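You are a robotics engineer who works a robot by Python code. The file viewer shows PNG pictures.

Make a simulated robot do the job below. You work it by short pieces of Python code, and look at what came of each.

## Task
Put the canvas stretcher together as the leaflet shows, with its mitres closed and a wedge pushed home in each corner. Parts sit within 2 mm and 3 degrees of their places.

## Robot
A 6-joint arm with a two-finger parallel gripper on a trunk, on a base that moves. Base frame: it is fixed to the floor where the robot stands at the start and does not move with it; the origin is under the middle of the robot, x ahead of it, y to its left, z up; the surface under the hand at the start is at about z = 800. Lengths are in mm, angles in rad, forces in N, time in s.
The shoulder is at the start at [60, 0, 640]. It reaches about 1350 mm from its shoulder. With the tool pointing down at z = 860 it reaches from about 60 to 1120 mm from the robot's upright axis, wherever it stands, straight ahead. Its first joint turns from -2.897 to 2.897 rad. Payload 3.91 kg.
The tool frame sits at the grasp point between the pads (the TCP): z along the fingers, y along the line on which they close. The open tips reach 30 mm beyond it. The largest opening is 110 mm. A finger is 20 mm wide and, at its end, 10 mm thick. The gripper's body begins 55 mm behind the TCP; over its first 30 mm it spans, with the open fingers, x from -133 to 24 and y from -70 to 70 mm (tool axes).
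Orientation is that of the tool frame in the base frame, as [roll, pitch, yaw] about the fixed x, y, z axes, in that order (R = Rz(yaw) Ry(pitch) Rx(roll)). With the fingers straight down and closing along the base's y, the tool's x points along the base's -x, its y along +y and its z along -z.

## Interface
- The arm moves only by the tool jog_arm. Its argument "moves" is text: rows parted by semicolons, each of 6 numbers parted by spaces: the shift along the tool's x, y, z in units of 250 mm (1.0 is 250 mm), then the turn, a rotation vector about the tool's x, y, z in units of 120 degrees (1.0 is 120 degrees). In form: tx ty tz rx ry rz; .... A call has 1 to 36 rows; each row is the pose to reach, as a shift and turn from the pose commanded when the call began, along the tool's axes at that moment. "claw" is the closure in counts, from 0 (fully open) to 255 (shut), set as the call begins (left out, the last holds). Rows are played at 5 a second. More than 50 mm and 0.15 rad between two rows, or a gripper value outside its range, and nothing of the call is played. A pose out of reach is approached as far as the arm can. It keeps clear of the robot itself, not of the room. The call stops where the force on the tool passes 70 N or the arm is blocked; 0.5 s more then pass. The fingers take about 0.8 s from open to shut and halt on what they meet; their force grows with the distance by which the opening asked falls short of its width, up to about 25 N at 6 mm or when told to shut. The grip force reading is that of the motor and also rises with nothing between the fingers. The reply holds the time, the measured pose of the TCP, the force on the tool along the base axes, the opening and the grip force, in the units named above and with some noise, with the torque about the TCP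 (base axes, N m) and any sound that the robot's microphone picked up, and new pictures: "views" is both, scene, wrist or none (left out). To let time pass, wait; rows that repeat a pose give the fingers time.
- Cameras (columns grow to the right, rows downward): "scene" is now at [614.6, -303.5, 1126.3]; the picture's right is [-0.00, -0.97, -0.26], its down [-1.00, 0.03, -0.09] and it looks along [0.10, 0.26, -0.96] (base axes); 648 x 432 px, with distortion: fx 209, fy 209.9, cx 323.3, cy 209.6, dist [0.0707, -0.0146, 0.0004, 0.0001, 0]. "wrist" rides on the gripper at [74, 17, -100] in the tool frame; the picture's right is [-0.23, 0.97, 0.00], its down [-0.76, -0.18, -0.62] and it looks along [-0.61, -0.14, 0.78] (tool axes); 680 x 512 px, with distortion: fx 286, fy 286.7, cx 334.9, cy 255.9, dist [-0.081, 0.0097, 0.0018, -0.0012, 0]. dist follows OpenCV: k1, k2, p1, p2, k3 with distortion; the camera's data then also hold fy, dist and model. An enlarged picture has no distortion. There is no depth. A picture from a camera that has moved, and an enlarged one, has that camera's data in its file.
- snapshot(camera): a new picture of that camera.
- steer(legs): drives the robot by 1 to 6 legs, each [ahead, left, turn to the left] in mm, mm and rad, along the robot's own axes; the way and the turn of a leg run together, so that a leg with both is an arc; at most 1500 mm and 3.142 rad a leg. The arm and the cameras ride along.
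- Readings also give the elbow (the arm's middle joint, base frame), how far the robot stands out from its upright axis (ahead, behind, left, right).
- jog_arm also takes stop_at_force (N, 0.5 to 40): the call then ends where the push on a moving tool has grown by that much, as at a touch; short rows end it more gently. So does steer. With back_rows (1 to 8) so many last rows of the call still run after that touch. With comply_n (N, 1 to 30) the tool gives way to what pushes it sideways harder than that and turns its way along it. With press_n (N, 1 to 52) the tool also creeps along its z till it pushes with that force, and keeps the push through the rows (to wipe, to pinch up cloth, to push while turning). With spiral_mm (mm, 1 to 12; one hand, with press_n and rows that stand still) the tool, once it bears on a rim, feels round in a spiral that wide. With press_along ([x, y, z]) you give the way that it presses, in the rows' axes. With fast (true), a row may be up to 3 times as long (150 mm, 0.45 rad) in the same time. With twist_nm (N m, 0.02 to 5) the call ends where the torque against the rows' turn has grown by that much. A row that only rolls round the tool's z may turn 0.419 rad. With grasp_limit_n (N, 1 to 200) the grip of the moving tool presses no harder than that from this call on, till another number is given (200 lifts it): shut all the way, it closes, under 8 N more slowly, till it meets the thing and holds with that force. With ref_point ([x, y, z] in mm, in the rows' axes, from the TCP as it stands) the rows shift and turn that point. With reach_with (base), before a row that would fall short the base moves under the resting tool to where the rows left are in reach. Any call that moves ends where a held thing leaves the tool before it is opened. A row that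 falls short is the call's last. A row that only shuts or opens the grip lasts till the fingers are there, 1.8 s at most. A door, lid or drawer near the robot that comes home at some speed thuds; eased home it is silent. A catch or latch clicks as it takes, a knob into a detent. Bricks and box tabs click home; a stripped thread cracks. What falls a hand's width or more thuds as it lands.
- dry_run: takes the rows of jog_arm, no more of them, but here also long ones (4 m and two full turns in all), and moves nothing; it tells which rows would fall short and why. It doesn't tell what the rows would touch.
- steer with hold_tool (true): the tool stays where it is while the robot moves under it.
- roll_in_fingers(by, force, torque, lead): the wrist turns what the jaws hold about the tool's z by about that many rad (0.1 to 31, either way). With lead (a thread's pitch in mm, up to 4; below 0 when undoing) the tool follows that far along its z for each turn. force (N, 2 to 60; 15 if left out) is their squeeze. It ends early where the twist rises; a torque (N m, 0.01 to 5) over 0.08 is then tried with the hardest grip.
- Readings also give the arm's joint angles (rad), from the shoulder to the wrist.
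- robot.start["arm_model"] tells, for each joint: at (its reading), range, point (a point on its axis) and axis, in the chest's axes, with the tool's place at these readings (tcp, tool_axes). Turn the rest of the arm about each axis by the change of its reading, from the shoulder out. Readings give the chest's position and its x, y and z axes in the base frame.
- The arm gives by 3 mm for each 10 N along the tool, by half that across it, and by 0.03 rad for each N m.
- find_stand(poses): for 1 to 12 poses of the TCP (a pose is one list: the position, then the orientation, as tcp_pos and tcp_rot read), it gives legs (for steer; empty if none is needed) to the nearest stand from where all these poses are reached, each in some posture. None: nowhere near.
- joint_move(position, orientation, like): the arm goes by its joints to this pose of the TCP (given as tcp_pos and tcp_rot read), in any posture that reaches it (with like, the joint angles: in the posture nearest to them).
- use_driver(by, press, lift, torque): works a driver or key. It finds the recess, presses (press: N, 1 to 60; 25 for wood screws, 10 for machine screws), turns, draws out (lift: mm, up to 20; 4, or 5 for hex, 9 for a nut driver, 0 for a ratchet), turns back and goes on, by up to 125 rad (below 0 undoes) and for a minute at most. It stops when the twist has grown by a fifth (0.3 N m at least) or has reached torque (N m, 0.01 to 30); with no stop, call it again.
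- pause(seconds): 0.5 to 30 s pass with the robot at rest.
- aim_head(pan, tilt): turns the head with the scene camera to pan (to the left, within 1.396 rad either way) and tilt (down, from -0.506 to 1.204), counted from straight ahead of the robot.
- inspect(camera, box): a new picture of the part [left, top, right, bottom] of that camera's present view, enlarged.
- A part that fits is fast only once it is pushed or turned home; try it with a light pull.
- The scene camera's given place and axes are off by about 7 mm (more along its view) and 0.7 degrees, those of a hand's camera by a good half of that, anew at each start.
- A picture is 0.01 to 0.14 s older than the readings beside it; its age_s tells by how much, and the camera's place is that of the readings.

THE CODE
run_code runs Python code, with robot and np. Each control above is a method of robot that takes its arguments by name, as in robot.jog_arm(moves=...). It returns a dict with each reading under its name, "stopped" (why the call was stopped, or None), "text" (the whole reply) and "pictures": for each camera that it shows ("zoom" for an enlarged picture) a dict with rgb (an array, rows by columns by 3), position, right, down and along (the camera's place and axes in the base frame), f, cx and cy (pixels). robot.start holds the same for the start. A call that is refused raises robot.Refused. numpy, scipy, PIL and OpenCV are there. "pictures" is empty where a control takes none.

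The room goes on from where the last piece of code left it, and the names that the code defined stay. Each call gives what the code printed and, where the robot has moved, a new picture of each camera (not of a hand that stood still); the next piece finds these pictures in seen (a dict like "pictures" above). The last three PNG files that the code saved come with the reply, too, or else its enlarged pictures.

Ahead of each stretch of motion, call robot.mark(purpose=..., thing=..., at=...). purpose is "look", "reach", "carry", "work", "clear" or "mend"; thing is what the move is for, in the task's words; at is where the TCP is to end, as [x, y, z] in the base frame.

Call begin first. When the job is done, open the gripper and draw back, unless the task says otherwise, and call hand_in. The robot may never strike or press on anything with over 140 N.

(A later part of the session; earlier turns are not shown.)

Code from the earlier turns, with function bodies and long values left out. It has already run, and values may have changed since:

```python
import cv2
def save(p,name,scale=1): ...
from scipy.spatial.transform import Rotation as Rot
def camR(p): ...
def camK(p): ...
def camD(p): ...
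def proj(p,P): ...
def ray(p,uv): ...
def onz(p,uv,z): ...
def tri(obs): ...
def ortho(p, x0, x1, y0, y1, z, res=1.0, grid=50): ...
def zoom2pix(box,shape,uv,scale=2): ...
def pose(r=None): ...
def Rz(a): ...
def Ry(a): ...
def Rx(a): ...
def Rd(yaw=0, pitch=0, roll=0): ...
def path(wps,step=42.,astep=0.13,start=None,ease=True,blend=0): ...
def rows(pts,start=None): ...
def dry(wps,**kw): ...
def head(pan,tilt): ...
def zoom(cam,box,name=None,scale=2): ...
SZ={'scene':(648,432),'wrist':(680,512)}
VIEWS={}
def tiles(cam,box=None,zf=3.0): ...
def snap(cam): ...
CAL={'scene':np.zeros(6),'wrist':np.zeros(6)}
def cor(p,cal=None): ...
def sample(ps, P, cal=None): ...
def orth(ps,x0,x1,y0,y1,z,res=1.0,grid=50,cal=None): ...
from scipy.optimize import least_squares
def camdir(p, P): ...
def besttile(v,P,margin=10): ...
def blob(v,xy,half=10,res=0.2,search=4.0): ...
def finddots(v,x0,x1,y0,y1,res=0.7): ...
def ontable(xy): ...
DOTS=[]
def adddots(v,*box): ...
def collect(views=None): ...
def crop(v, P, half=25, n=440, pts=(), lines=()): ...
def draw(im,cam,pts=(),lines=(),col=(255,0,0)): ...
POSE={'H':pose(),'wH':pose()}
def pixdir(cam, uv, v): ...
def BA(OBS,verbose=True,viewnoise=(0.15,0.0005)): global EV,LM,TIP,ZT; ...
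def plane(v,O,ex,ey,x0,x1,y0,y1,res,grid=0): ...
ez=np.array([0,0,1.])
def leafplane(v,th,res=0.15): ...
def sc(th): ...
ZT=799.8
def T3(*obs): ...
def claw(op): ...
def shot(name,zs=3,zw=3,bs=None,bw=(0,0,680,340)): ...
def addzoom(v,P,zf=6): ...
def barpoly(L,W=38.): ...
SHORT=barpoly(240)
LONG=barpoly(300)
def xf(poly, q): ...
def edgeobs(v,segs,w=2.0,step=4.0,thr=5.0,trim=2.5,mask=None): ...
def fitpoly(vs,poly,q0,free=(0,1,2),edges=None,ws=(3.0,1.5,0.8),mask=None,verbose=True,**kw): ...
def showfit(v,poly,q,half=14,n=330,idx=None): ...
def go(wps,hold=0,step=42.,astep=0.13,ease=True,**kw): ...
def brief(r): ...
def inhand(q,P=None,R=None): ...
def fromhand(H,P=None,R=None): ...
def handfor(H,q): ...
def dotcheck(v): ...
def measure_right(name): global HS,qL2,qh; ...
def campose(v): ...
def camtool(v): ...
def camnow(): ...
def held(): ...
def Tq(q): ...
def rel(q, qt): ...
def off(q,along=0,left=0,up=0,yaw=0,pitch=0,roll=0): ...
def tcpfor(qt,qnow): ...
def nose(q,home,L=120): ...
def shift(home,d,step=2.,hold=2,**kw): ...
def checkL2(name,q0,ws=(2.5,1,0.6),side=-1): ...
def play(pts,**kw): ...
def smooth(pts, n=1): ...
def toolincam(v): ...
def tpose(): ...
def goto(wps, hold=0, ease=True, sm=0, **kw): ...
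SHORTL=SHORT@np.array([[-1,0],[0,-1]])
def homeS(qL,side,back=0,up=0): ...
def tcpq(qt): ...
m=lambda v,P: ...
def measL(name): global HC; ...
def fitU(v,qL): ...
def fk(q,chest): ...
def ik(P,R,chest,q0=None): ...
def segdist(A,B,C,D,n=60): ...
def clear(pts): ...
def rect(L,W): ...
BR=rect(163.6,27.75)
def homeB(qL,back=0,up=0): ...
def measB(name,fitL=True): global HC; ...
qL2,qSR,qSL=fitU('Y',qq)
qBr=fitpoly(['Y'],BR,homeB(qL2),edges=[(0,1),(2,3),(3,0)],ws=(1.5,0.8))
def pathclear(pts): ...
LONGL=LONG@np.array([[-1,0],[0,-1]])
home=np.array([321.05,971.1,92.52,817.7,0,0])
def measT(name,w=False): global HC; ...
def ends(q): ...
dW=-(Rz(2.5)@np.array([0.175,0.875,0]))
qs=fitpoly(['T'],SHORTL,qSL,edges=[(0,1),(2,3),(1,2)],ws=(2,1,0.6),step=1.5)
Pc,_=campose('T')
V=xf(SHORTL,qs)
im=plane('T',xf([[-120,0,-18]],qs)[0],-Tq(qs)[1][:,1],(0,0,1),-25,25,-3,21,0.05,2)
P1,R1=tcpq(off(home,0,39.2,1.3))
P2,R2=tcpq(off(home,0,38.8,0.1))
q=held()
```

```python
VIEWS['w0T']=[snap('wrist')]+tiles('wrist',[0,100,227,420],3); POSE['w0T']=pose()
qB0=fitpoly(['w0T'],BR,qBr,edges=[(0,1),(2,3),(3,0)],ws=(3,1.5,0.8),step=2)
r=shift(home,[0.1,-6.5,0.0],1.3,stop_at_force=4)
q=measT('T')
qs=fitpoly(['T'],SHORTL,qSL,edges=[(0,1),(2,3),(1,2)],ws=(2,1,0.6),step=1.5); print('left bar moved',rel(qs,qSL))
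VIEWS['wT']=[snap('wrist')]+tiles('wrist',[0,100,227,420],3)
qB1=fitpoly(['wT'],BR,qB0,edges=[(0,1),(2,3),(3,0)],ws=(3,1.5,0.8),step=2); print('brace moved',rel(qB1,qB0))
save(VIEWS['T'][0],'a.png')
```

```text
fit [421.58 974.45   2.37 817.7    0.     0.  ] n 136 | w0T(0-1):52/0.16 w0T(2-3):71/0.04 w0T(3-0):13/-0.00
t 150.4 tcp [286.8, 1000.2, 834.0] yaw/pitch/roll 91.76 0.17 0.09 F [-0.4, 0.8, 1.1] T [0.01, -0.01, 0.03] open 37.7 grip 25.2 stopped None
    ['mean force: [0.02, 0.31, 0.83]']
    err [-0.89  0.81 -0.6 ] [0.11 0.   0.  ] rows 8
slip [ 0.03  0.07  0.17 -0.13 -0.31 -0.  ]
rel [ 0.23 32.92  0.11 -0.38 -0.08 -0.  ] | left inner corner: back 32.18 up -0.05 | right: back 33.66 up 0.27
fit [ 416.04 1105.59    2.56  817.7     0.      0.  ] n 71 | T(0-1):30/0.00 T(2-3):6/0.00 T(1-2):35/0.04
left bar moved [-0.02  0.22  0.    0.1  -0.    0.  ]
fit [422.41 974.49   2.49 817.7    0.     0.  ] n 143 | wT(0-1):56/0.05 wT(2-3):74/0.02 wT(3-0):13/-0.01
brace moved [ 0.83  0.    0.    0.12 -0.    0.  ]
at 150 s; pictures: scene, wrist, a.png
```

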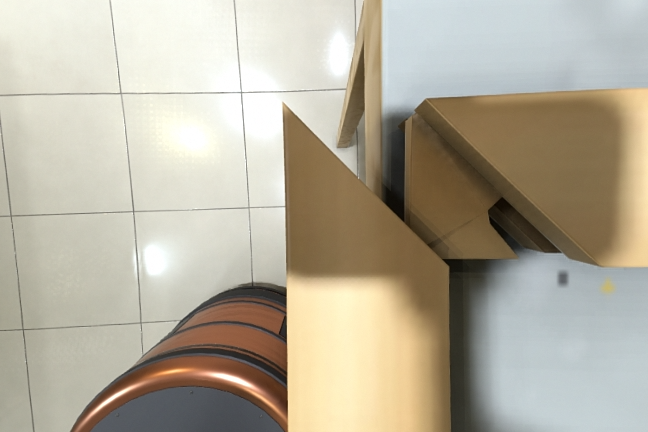

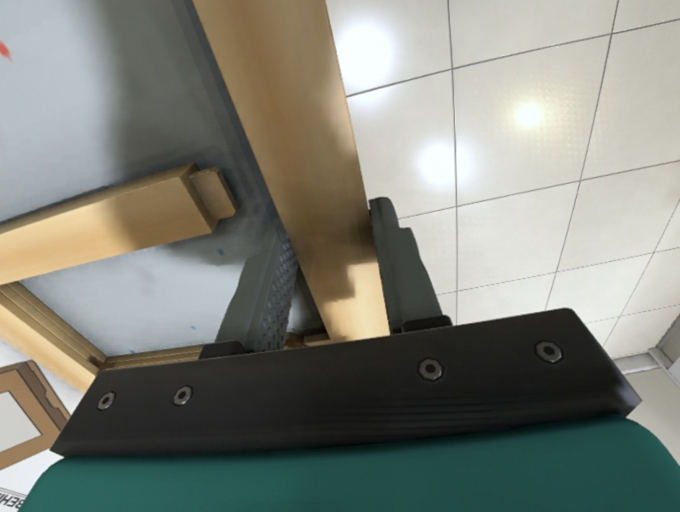

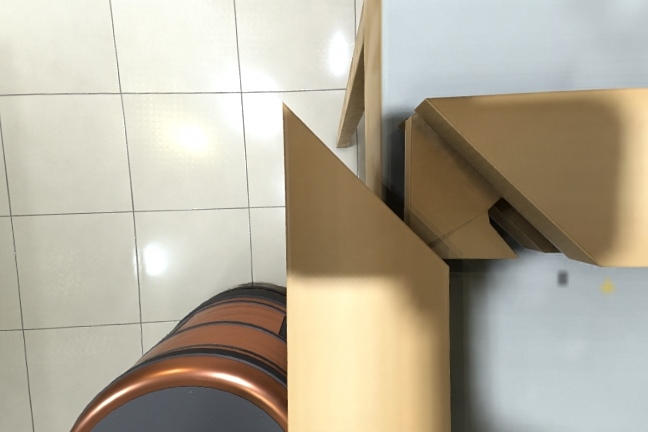

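```python
qt=off(home,0,14.5,0); P1,R1=tpose()
# turn about the vertical only, and keep the light pressure on the table
Rn=Rz(0.33)@R1; c_now=Tq(q)[0]; c_t=Tq(qt)[0]; c_t[2]=c_now[2]; Pn=c_t+Rz(0.33)@(P1-c_now)
r=goto([(Pn,Rn,2.5)],hold=3,ease=False,stop_at_force=4)
q=measT('T')
qs=fitpoly(['T'],SHORTL,qSL,edges=[(0,1),(2,3),(1,2)],ws=(2,1,0.6),step=1.5); print('left bar moved',rel(qs,qSL))
VIEWS['wT']=[snap('wrist')]+tiles('wrist',[0,100,330,420],3)
qB1=fitpoly(['wT'],BR,qB0,edges=[(0,1),(2,3),(3,0)],ws=(3,1.5,0.8),step=2); print('brace',rel(qB1,qB0))
save(orth(VIEWS['wT'],290,520,930,1120,817.7,0.2,10),'a.png')
```

```text
t 152.6 tcp [302.3, 1001.5, 834.2] yaw/pitch/roll 91.88 0.34 0.21 F [-0.6, -0.2, -1.3] T [0.04, -0.01, 0.01] open 37.7 grip 25.3 stopped stopped in row 9: the force on the tool changed by as much as was asked; the commanded pose now lies on the row's line, as far along as the tool got
    ["stopped in row 9: the force on the tool changed by as much as was asked; the commanded pose now lies on the row's line, as far along as the tool got"]
    true [ 303.01 1000.18  833.93] err [-3.67 -0.77  0.16] [ 0.02  0.1  -0.32] rows 11
slip [ 0.    0.05  0.04 -0.09 -0.03  0.  ]
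rel [-0.59 18.45  0.3  -0.47 -0.09  0.09] | left inner corner: back 17.53 up 0.09 | right: back 19.37 up 0.45
fit [ 415.75 1105.44    2.57  817.7     0.      0.  ] n 91 | T(0-1):40/0.02 T(2-3):16/0.05 T(1-2):35/-0.00
left bar moved [-0.31  0.08  0.    0.11 -0.    0.  ]
fit [422.88 974.87   2.51 817.7    0.     0.  ] n 158 | wT(0-1):64/-0.04 wT(2-3):81/-0.03 wT(3-0):13/-0.02
brace [ 1.31  0.36  0.    0.15 -0.    0.  ]
at 153 s; pictures: scene, wrist, a.png
```

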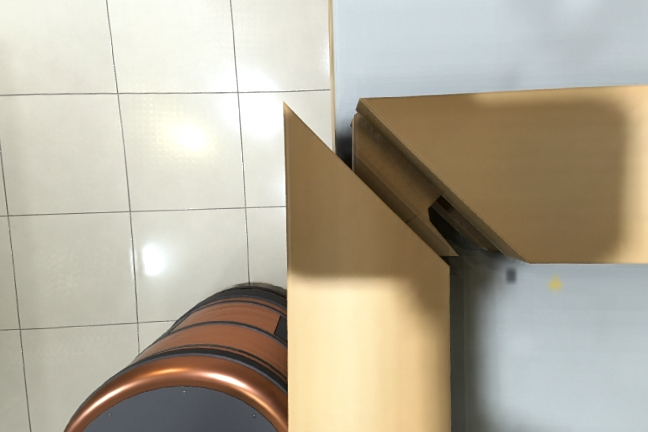

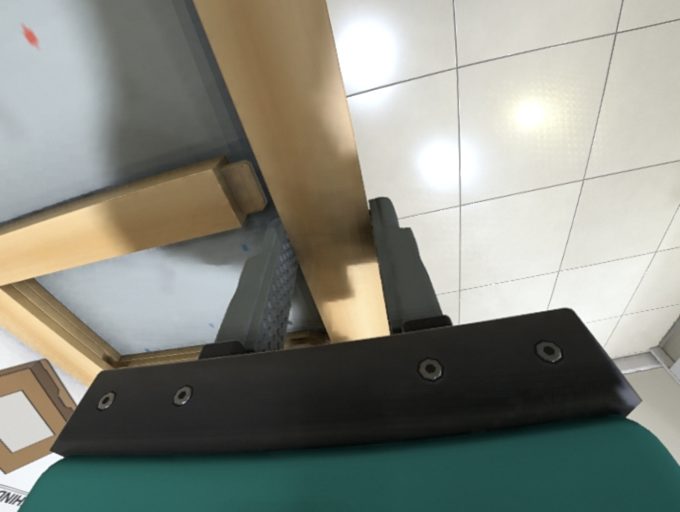

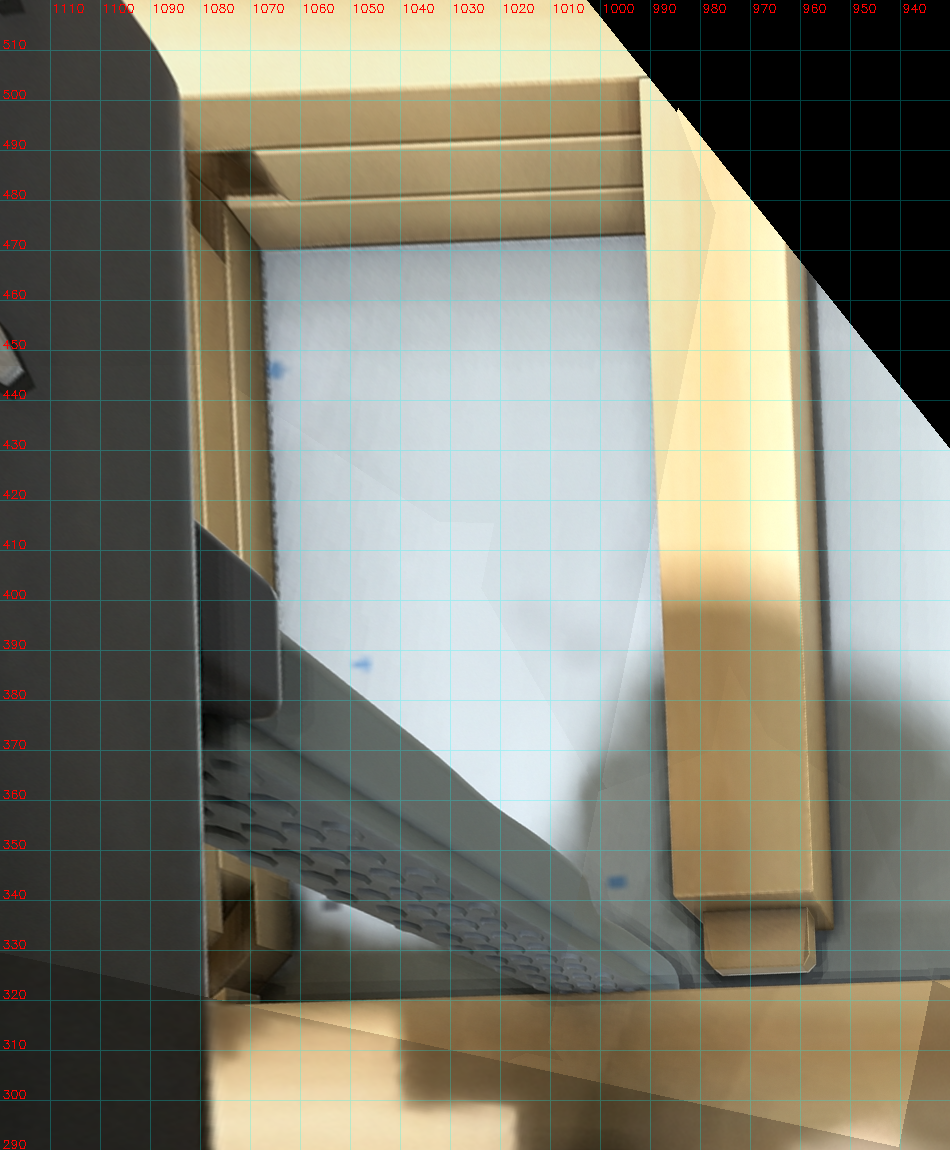

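```python
def slideL1(q,b,along=0.0,yaw=0.0,dz=0.0,step=2.0,**kw):
    qt=off(home,along,b,0); P1,R1=tpose(); c_now=Tq(q)[0]; c_t=Tq(qt)[0]; c_t[2]=c_now[2]+dz
    return goto([(c_t+Rz(yaw)@(P1-c_now),Rz(yaw)@R1,step)],hold=3,ease=False,**kw)
r=slideL1(q,13.5,-0.1,0.5,-0.1,1.5,stop_at_force=8)
q=measT('T')
qs=fitpoly(['T'],SHORTL,qSL,edges=[(0,1),(2,3),(1,2)],ws=(2,1,0.6),step=1.5); print('left bar moved',rel(qs,qSL))
save(VIEWS['T'][0],'a.png')
```

```text
t 154.2 tcp [307.9, 1001.2, 834.1] yaw/pitch/roll 92.39 0.34 0.21 F [-0.7, 0.6, 1.7] T [-0.01, -0.06, 0.06] open 37.7 grip 24.5 stopped None
    ['mean force: [0.08, -0.03, 1.23]']
    true [ 308.56 1001.57  833.68] err [ 0.89  0.67 -0.15] [ 0.08 -0.    0.02] rows 7
slip [ 0.02  0.02  0.05 -0.03 -0.07  0.  ]
rel [ 0.58 12.59  0.06  0.02 -0.08  0.09] | left inner corner: back 12.63 up -0.13 | right: back 12.55 up 0.19
fit [ 415.97 1105.83    2.37  817.7     0.      0.  ] n 96 | T(0-1):42/0.01 T(2-3):19/0.04 T(1-2):35/0.00
left bar moved [-0.07  0.47  0.   -0.09 -0.    0.  ]
at 154 s; pictures: scene, wrist, a.png
```

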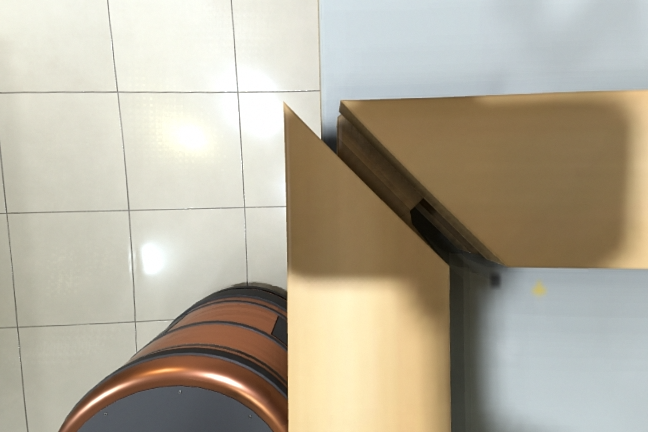

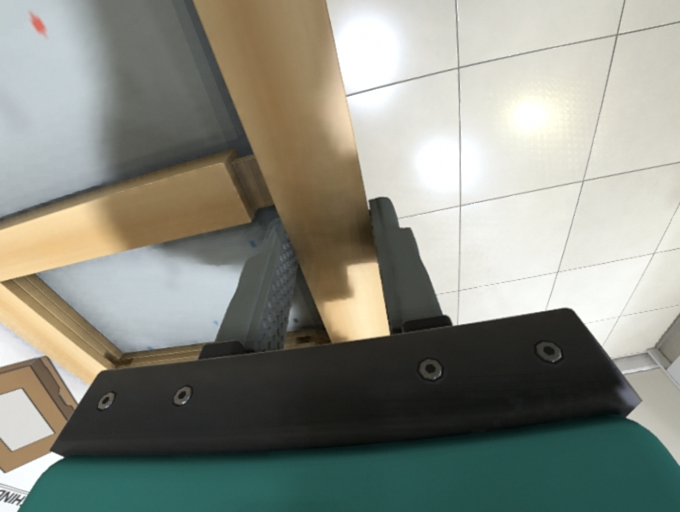

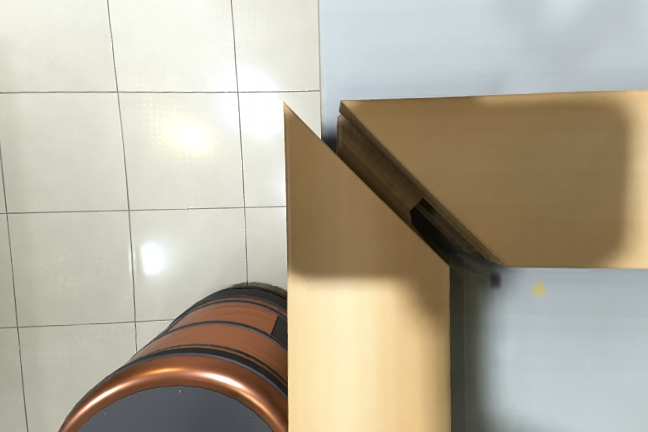

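```python
r=slideL1(q,3.5,0.0,0,0.05,1.8,stop_at_force=8)
q=measT('T')
qs=fitpoly(['T'],SHORTL,qSL,edges=[(0,1),(2,3),(1,2)],ws=(2,1,0.6),step=1.5); print('left bar moved',rel(qs,qSL))
VIEWS['wT']=[snap('wrist')]+tiles('wrist',[0,100,330,420],3)
qB1=fitpoly(['wT'],BR,qB0,edges=[(0,1),(2,3),(3,0)],ws=(3,1.5,0.8),step=2); print('brace',rel(qB1,qB0))
save(orth(VIEWS['wT'],290,520,930,1120,817.7,0.2,10),'a.png')
```

```text
t 156.2 tcp [317.0, 1001.0, 833.1] yaw/pitch/roll 92.39 0.34 0.21 F [-0.2, 0.8, 0.9] T [0.19, -0.01, 0.03] open 37.7 grip 25.0 stopped None
    ['mean force: [-0.42, -0.09, 1.37]']
    true [ 317.76 1000.79  833.7 ] err [ 0.09 -0.6  -0.03] [0.05 0.02 0.01] rows 9
slip [ 0.01  0.02  0.05 -0.03 -0.06  0.  ]
rel [-0.58  3.46  0.1  -0.   -0.09  0.1 ] | left inner corner: back 3.46 up -0.11 | right: back 3.46 up 0.24
fit [ 416.01 1105.82    2.36  817.7     0.      0.  ] n 109 | T(0-1):49/0.01 T(2-3):25/0.03 T(1-2):35/-0.00
left bar moved [-0.04  0.46  0.   -0.1  -0.    0.  ]
fit [421.27 974.58   2.5  817.7    0.     0.  ] n 165 | wT(0-1):71/-0.07 wT(2-3):81/-0.07 wT(3-0):13/-0.00
brace [-0.31  0.15  0.    0.13 -0.    0.  ]
at 156 s; pictures: scene, wrist, a.png
```

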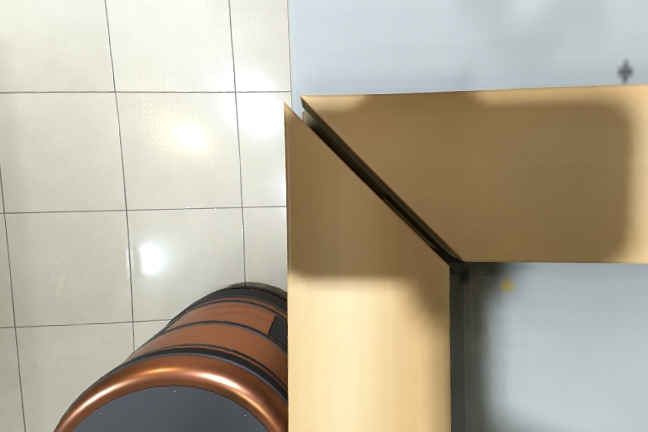

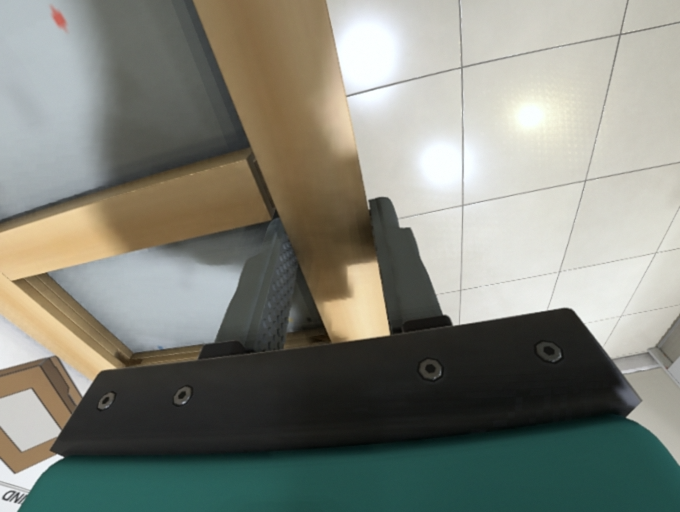

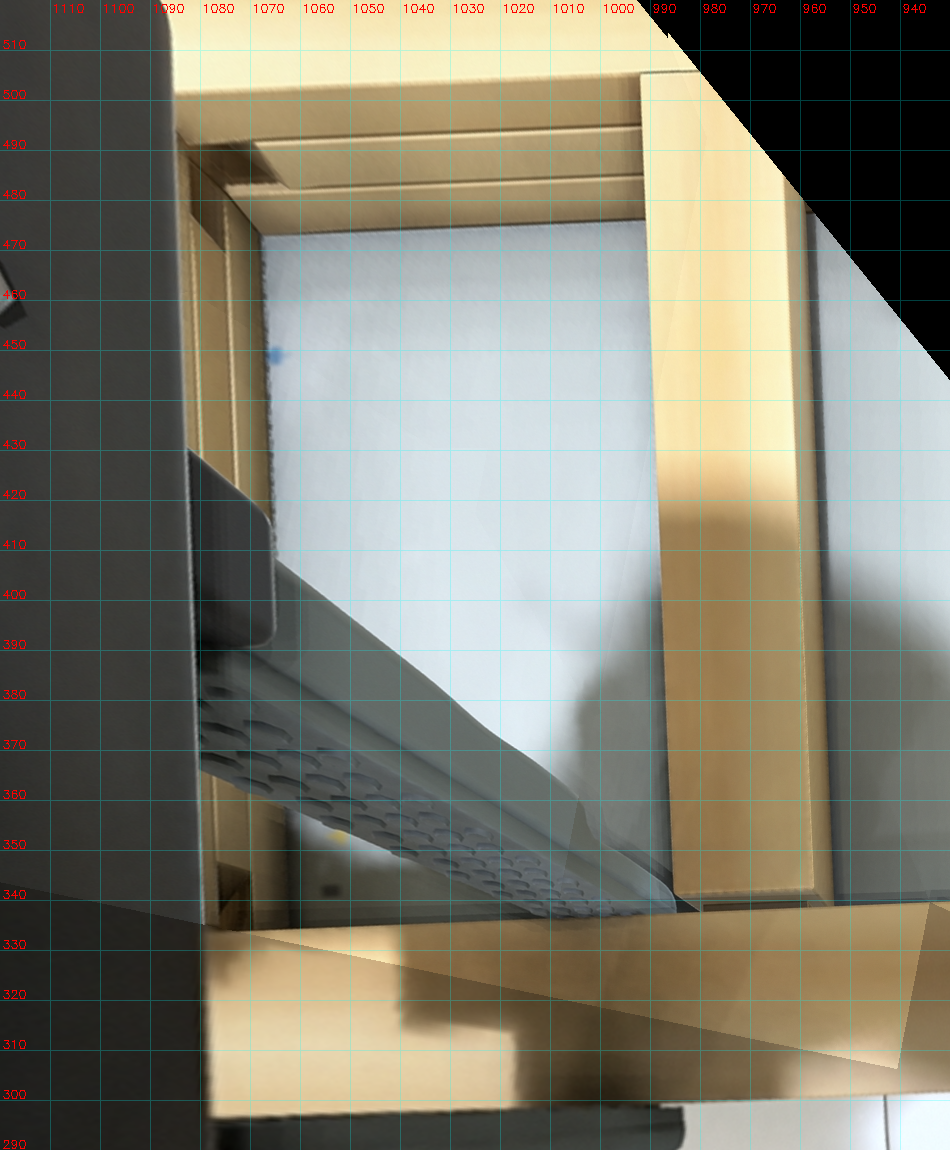

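```python
r=slideL1(q,-0.5,0.0,0,0.05,1.0)
q=measT('T')
VIEWS['wT']=[snap('wrist')]+tiles('wrist',[0,100,330,420],3)
save(orth(VIEWS['wT'],290,520,930,1120,817.7,0.2,10),'a.png')
save(orth(VIEWS['T'],280,370,1040,1150,817.7,0.1,10),'b.png')
```

```text
t 157.7 tcp [319.7, 1001.7, 833.8] yaw/pitch/roll 92.22 0.40 0.38 F [0.7, 0.8, -0.9] T [0.05, 0.02, 0.0] open 37.7 grip 25.2 stopped None
    ['mean force: [-0.39, 0.13, -1.03]']
    true [ 321.23 1001.67  833.95] err [-0.45  0.12  0.2 ] [-0.03  0.06 -0.05] rows 7
slip [ 0.34  0.07 -0.22 -0.04  0.14  0.  ]
rel [ 0.47  0.06  0.15 -0.1   0.02  0.16] | left inner corner: back -0.14 up 0.14 | right: back 0.26 up 0.06
at 158 s; pictures: scene, wrist, a.png, b.png
```

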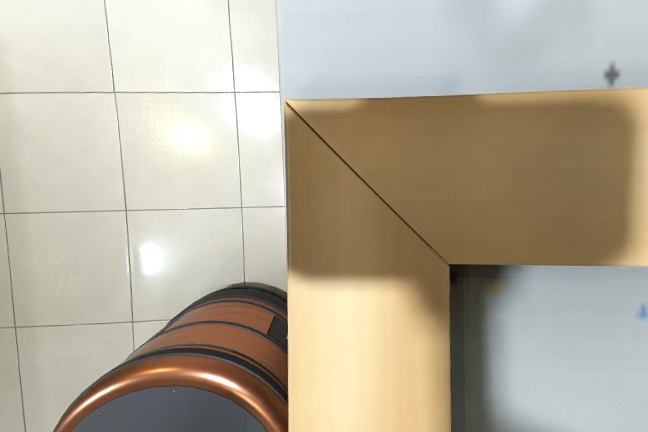

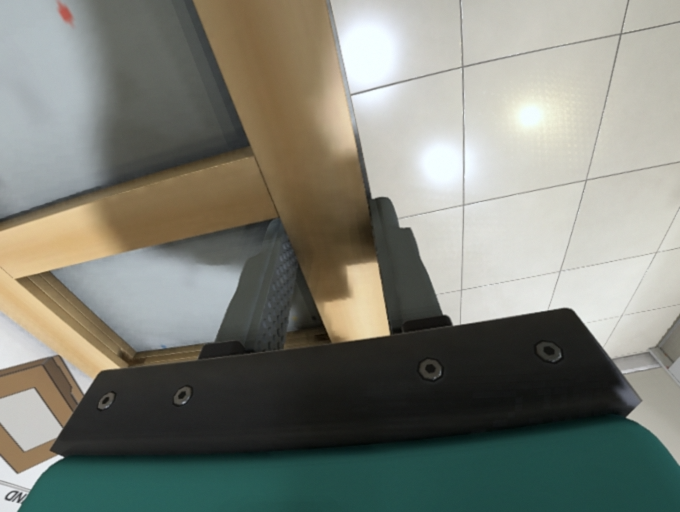

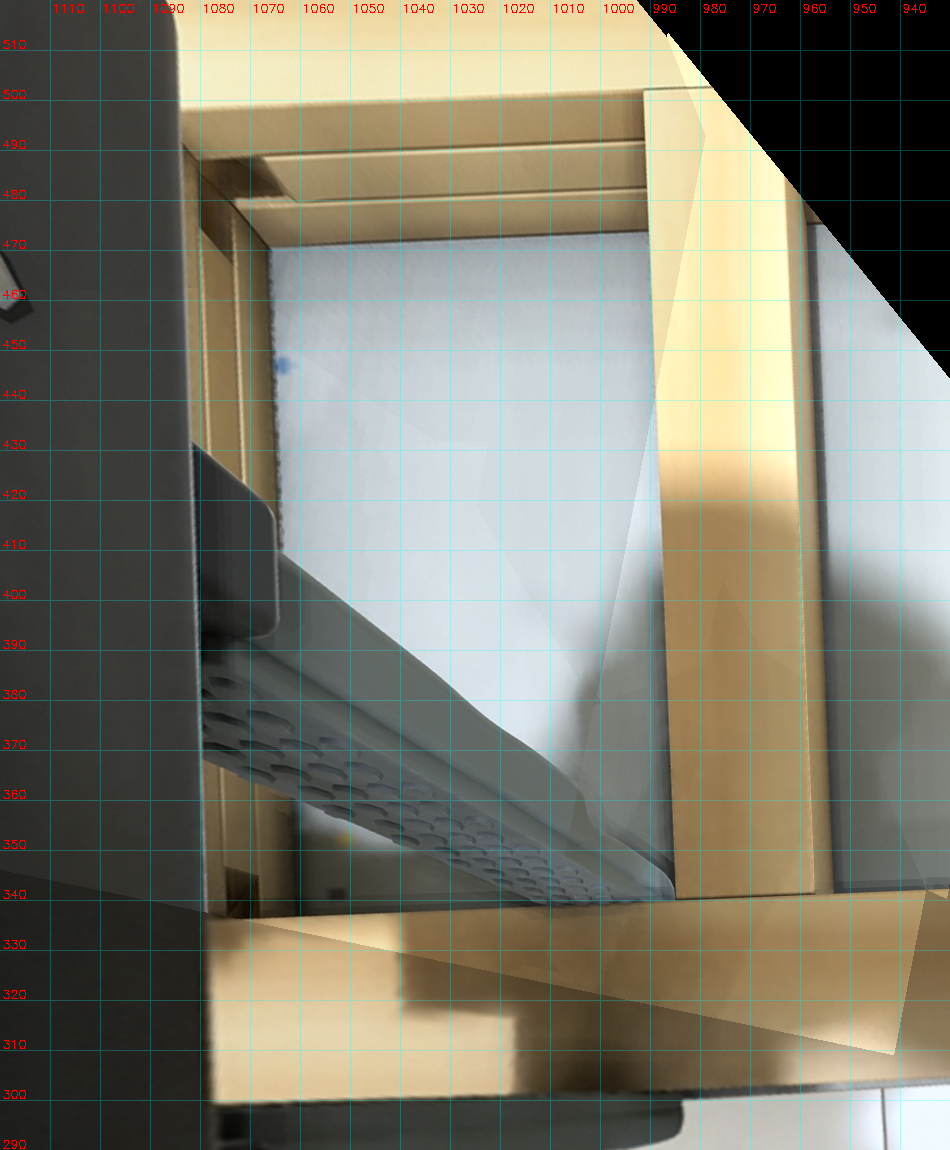

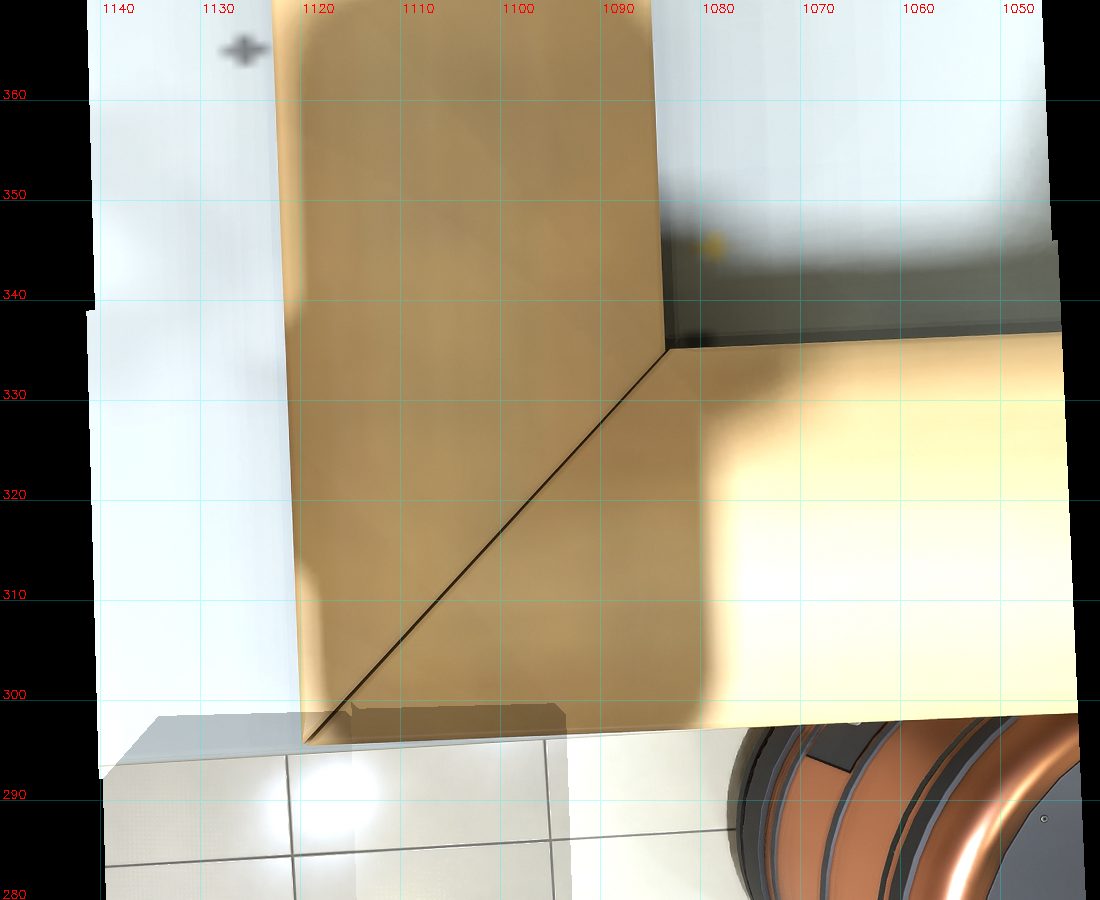

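```python
r=slideL1(q,-0.65,0.3,0,-0.15,0.7)
q=held(); ends(q); save(VIEWS['now'][0],'b.png')
P,R=pose()
robot.mark(purpose='clear',thing='second long bar',at=[345,930,990])
pts=[(P,R)]*2+smooth(path([(P+ez*28,R,12),(P+[8,-15,90],Rz(-15)@R,35),((345,930,990),Rd(2.5),42)],astep=0.145))
r=play(pts,claw=claw(54))
shot('F1',4,0,bs=[100,70,520,380])
def fitF(v,qL,verbose=False):
    # all five parts; returns their poses
    qL=fitpoly([v],LONG,qL,edges=[(0,1),(2,3)],free=(0,2),ws=(2,0.8),verbose=verbose)
    a=fitpoly([v],SHORT,homeS(qL,-1),edges=[(0,1),(2,3)],free=(1,2),ws=(2,0.8),verbose=verbose); b=fitpoly([v],SHORTL,homeS(qL,1),edges=[(0,1),(2,3)],free=(1,2),ws=(2,0.8),verbose=verbose)
    hl=off(qL,0,202,0); c=fitpoly([v],LONGL,hl,edges=[(0,1),(2,3)],free=(0,2),ws=(2,0.8),verbose=verbose)
    d=fitpoly([v],BR,homeB(qL),edges=[(0,1),(2,3)],free=(1,2),ws=(2,0.8),verbose=verbose)
    print('base',qL.round(2),'\nright',rel(a,homeS(qL,-1)),'\nleft',rel(b,homeS(qL,1)),'\nfront',rel(c,hl),'\nbrace',rel(d,homeB(qL))); return qL,a,b,c,d
qL2,qSR,qSL,qL1,qBr=fitF('F1',qL2)
save(orth(VIEWS['F1'],270,580,790,1160,817.7,0.3,0),'a.png')
```

```text
t 158.8 tcp [319.7, 1001.7, 833.8] yaw/pitch/roll 92.22 0.40 0.38 F [-0.6, 0.2, -1.6] T [0.08, -0.02, 0.01] open 37.7 grip 25.3 stopped None
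    ['mean force: [-0.21, 0.14, -1.41]']
    true [ 321.26 1001.67  833.97] err [-0.69  0.14  0.17] [-0.01 -0.01  0.01] rows 5
rel [ 0.47  0.03  0.18 -0.09  0.01  0.16] | left inner corner: back -0.15 up 0.15 | right: back 0.21 up 0.11
t 162.9 tcp [345.1, 929.4, 991.0] yaw/pitch/roll 2.50 0.11 -0.15 F [-0.4, -1.0, -0.8] T [0.02, 0.03, -0.01] open 53.6 grip 0.1 stopped None
    err [ 0.1 -0.6  1. ] [-0.14 -0.12 -0.  ] rows 17
base [522.98 978.77  92.37 817.7    0.     0.  ] 
right [-0.02 -0.4   0.   -0.28 -0.    0.  ] 
left [-0.01 -0.2   0.   -0.3  -0.    0.  ] 
front [-0.01 -0.24  0.   -0.15 -0.    0.  ] 
brace [-0.03 -0.73  0.   -0.2  -0.    0.  ]
at 163 s; pictures: scene, wrist, b.png, a.png
```

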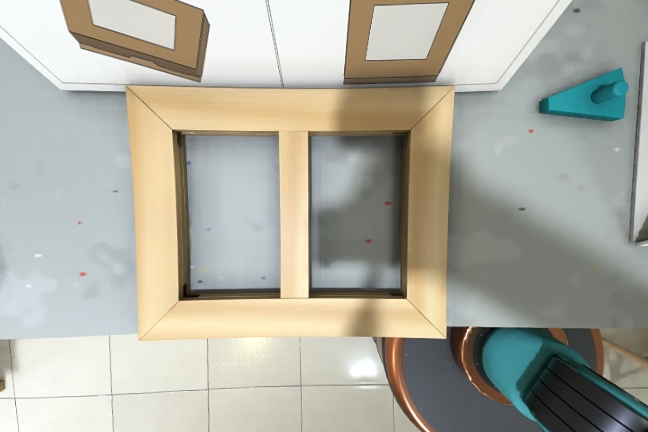

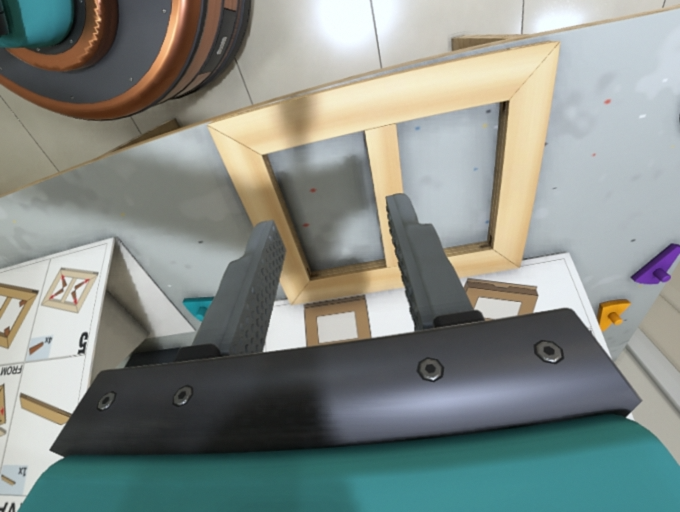

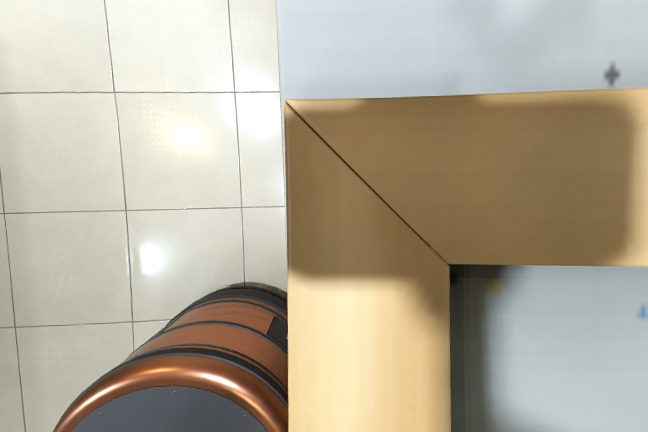

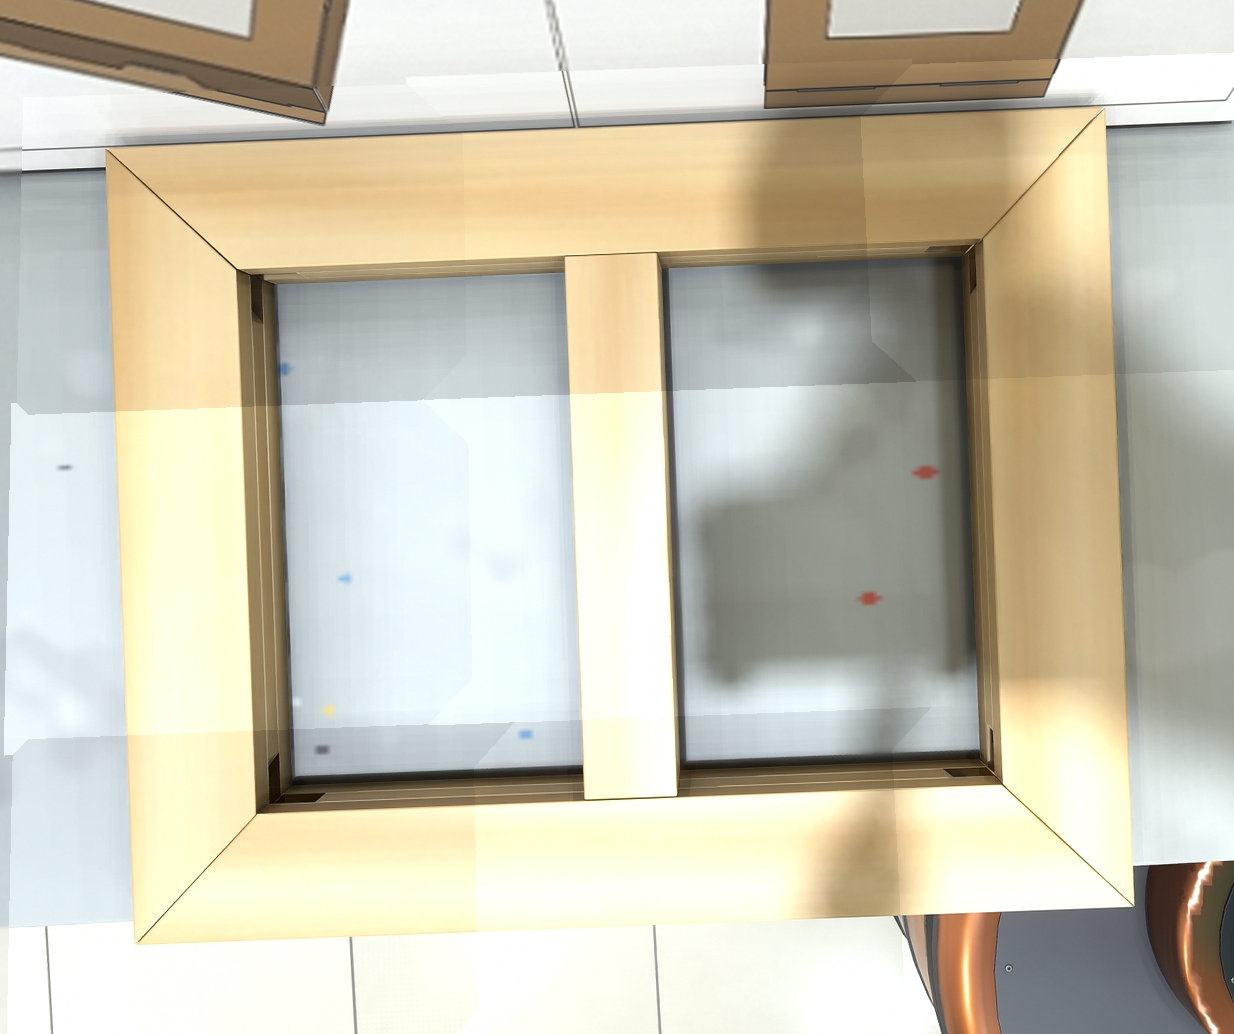

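```python
VIEWS['wF1']=[snap('wrist')]+tiles('wrist',[0,0,680,340],3); POSE['wF1']=pose()
# dots seen by both cameras of one stand
pairs=[]
for v,box in (('J',(380,830,-480,280)),('K',(640,980,-740,-380)),('M',(290,540,640,1150)),('V',(600,900,330,780)),('F1',(290,540,640,1250))):
    for xy in finddots(v,*box):
        a=blob(v,xy); b=blob('w'+v,xy)
        if a is not None and b is not None: pairs.append((v,a[0],b[1],b[2]))
print(len(pairs),{v:sum(p[0]==v for p in pairs) for v in ('J','K','M','V','F1')})
def relcam(v):
    Pc,Rc=campose(v); Pw,Rw=campose('w'+v); return Rc.T@(Pw-Pc),Rc.T@Rw
rc=[relcam(v) for v in ('J','K','M','V','F1')]
W0=[np.mean([x[0] for x in rc],0),Rot.from_matrix(np.array([x[1] for x in rc])).mean().as_matrix()]
def resW(x,raw=False):
    out=[]
    for v,X,d,s_ in pairs:
        Pc,Rc=campose(v); Pw=Pc+Rc@(W0[0]+x[:3]); Rw=Rc@W0[1]@Rot.from_rotvec(x[3:]).as_matrix(); w=Rw.T@(X-Pw); L=np.linalg.norm(w)
        out.append((w/L-d)*(L if raw else 1/max(s_,0.25/L)))
    return np.array(out) if raw else np.r_[np.ravel(out),x/[2,2,2,.01,.01,.01]]
so=least_squares(resW,np.zeros(6),loss='soft_l1'); print(so.x[:3].round(2),np.degrees(so.x[3:]).round(2)); e=resW(so.x,True)
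for v in ('J','K','M','V','F1'):
    k=np.array([p[0]==v for p in pairs]); 
    if k.any(): print(v,e[k].mean(0).round(2),e[k].std(0).round(2))
WC=[W0[0]+so.x[:3],W0[1]@Rot.from_rotvec(so.x[3:]).as_matrix()]
# leaflet: where the wedges end
Hh=cv2.getPerspectiveTransform(np.float32([[236,172],[1069,114],[1062,736],[254,804]]),np.float32([[0,0],[300,0],[300,240],[0,240]]))
pp=cv2.perspectiveTransform(np.float32([[[345,266],[451,310],[401,362],[386,264],[346,302],[965,222],[862,281],[912,325],[355,698],[406,597],[457,640],[962,649],[862,609],[912,557]]]),Hh)[0]; print(pp.round(1).tolist())
for c,a,b in ((0,1,2),(5,6,7),(8,9,10),(11,12,13)): print('butt from inner corner',np.linalg.norm((pp[a]+pp[b])/2-pp[c]).round(1),'butt width',np.linalg.norm(pp[a]-pp[b]).round(1))
```

```text
35 {'J': 11, 'K': 5, 'M': 3, 'V': 5, 'F1': 11}
[-0.65 -0.04 -0.4 ] [ 0.11 -0.04  0.01]
J [-0.25  0.11  0.04] [0.1  0.16 0.1 ]
K [-0.39 -0.18 -0.03] [0.13 0.07 0.2 ]
M [-0.27 -0.12  0.09] [0.1  0.13 0.13]
V [ 0.76 -0.02 -0.11] [0.17 0.08 0.15]
F1 [0.37 0.11 0.03] [0.15 0.46 0.19]
[[37.79999923706055, 37.599998474121094], [75.30000305175781, 56.900001525878906], [57.0, 75.0999984741211], [52.400001525878906, 38.0], [37.79999923706055, 51.099998474121094], [262.1000061035156, 37.79999923706055], [224.39999389648438, 57.29999923706055], [242.8000030517578, 75.4000015258789], [37.70000076293945, 202.0], [57.099998474121094, 164.60000610351562], [75.30000305175781, 182.8000030517578], [262.0, 202.3000030517578], [224.60000610351562, 183.39999389648438], [243.1999969482422, 164.6999969482422]]
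butt from inner corner 40.2 butt width 25.8
butt from inner corner 40.3 butt width 25.8
butt from inner corner 40.2 butt width 25.7
butt from inner corner 39.9 butt width 26.4
at 163 s; pictures: 837_zoom.png, 838_zoom.png, 839_zoom.png
```

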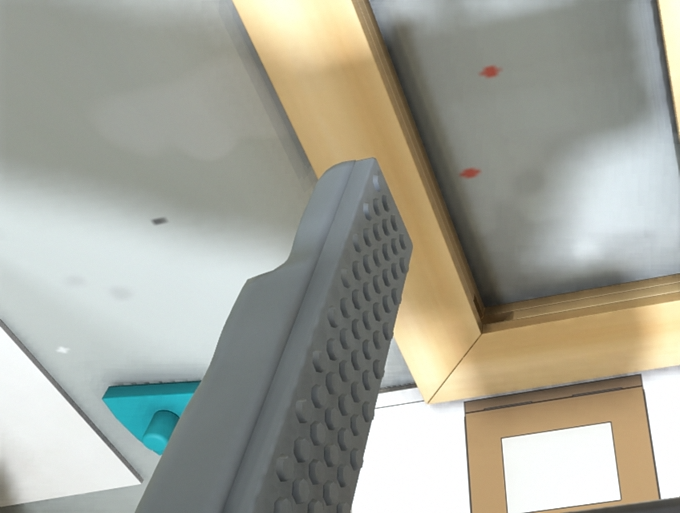

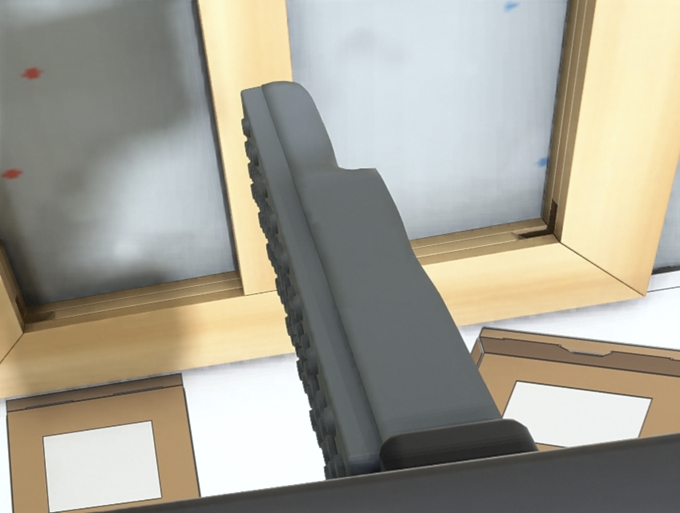

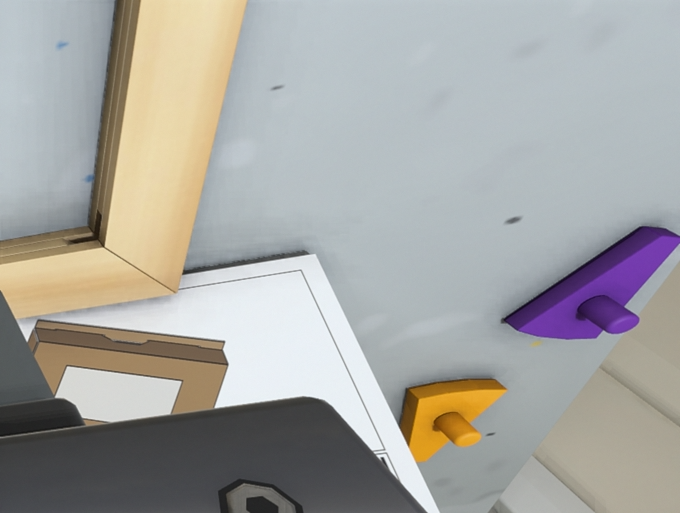

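```python
CAL['fix']=np.zeros(6); SZ['fix']=SZ['wrist']
def fixw(v):
    Pc,Rc=campose(v); Pw=Pc+Rc@WC[0]; Rw=Rc@WC[1]
    for p in VIEWS['w'+v]:
        p['cam']='fix'; p['position']=Pw; p['right'],p['down'],p['along']=Rw.T
for v in ('J','F1','V','Z'): fixw(v)
ims=[orth(VIEWS[v],525,630,-165,-70,z,0.2,10) for z in (816,821) for v in ('J','wJ')]
save(np.vstack([np.hstack(ims[:2]),np.hstack(ims[2:])]),'a.png')
save(np.hstack([crop('wG',(555,-110,815),40,600)[0],crop('wZ',(695,-110,815),45,600)[0]]),'b.png')
```

```text
at 163 s; pictures: a.png, b.png
```

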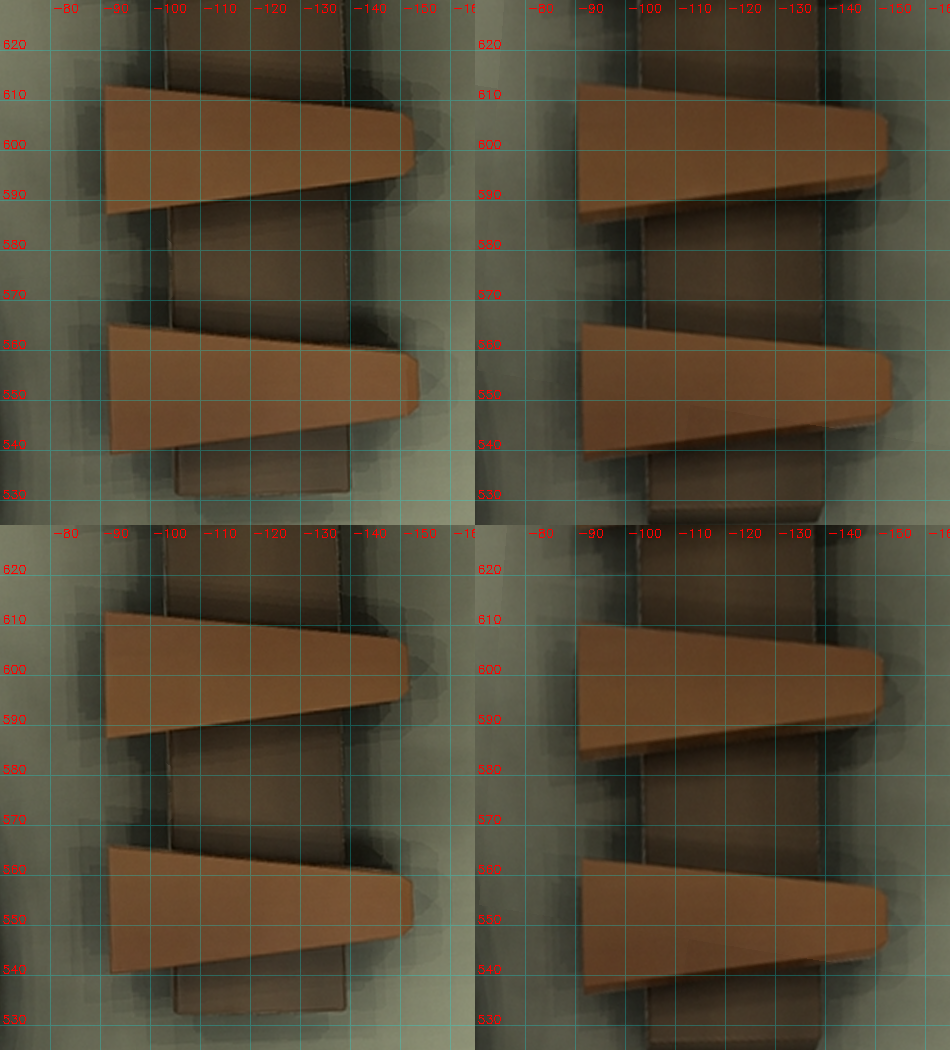

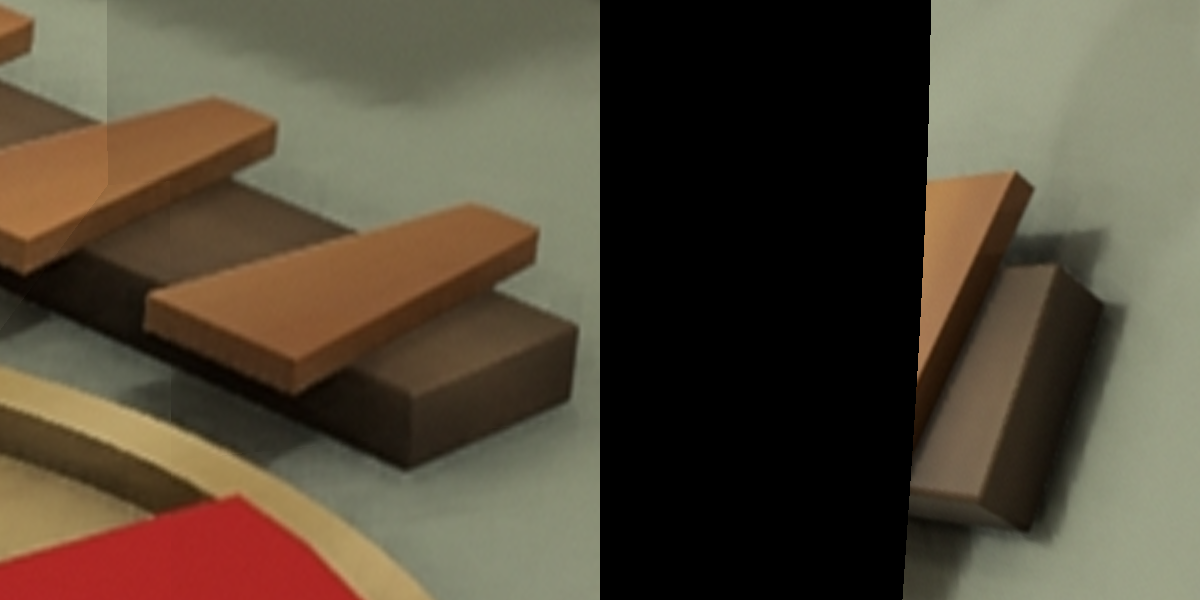

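```python
WED=np.array([[0,-13],[59.5,-6.15],[62,-4],[62,4],[59.5,6.15],[0,13]])   # x from the butt to the tip
WE=[(0,1),(2,3),(4,5),(5,0)]
qW=[fitpoly(['J'],WED,(x,y,-89.2,816),edges=WE,ws=(2,1),step=2,trim=1.5) for x,y in ((552.3,-92.2),(600,-91.3),(647.7,-90.4),(695.4,-89.5))]
G=np.array([qW[0][0],qW[0][1],834.6]); Rg=Rd(qW[0][2]+180)
robot.mark(purpose='reach',thing='first wedge',at=list(G.round(1)))
wps=[((335,640,975),Rd(30),47),((340,230,975),Rd(70),47),(G+[-15,15,95],Rg,47),(G+[0,2,48],Rg,30)]
pts=smooth(path(wps),2); print(len(pts),robot.dry_run(moves=rows(pts))['text']); pathclear(pts)
r=play(pts+[pts[-1]],claw=claw(36))
def shotw(name,bs,bw,zs=4,zw=4):
    shot(name,zs,zw,bs=bs,bw=bw); fixw(name)
shotw('G1',[150,300,560,432],[150,0,560,260])
save(np.hstack([orth(VIEWS['G1'],525,630,-165,-70,816,0.15,10),orth(VIEWS['wG1'],525,630,-165,-70,816,0.15,10)]),'a.png')
```

```text
fit [552.06 -91.93 -88.88 816.     0.     0.  ] n 74 | J(0-1):29/-0.02 J(2-3):4/0.18 J(4-5):29/-0.00 J(5-0):12/0.03
fit [600.15 -90.96 -88.91 816.     0.     0.  ] n 74 | J(0-1):29/-0.03 J(2-3):4/0.32 J(4-5):29/-0.05 J(5-0):12/0.00
fit [648.21 -90.06 -88.88 816.     0.     0.  ] n 75 | J(0-1):29/-0.08 J(2-3):4/0.33 J(4-5):29/-0.06 J(5-0):13/0.01
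fit [696.34 -89.11 -88.93 816.     0.     0.  ] n 74 | J(0-1):29/-0.10 J(2-3):3/0.17 J(4-5):29/-0.12 J(5-0):13/-0.01
27 every row is in reach
min clearance forearm/upper arm, leaflet 1, 2: [223. 373. 371. 577.] joint 7 -2.43 0.93
t 169.6 tcp [554.1, -89.6, 881.0] yaw/pitch/roll 91.25 0.11 -0.32 F [0.3, 0.3, -0.6] T [0.0, -0.01, 0.01] open 35.5 grip 0.1 stopped None
    err [ 2.04  0.33 -1.6 ] [ 0.12 -0.32  0.13] rows 28
at 170 s; pictures: scene, wrist, a.png
```

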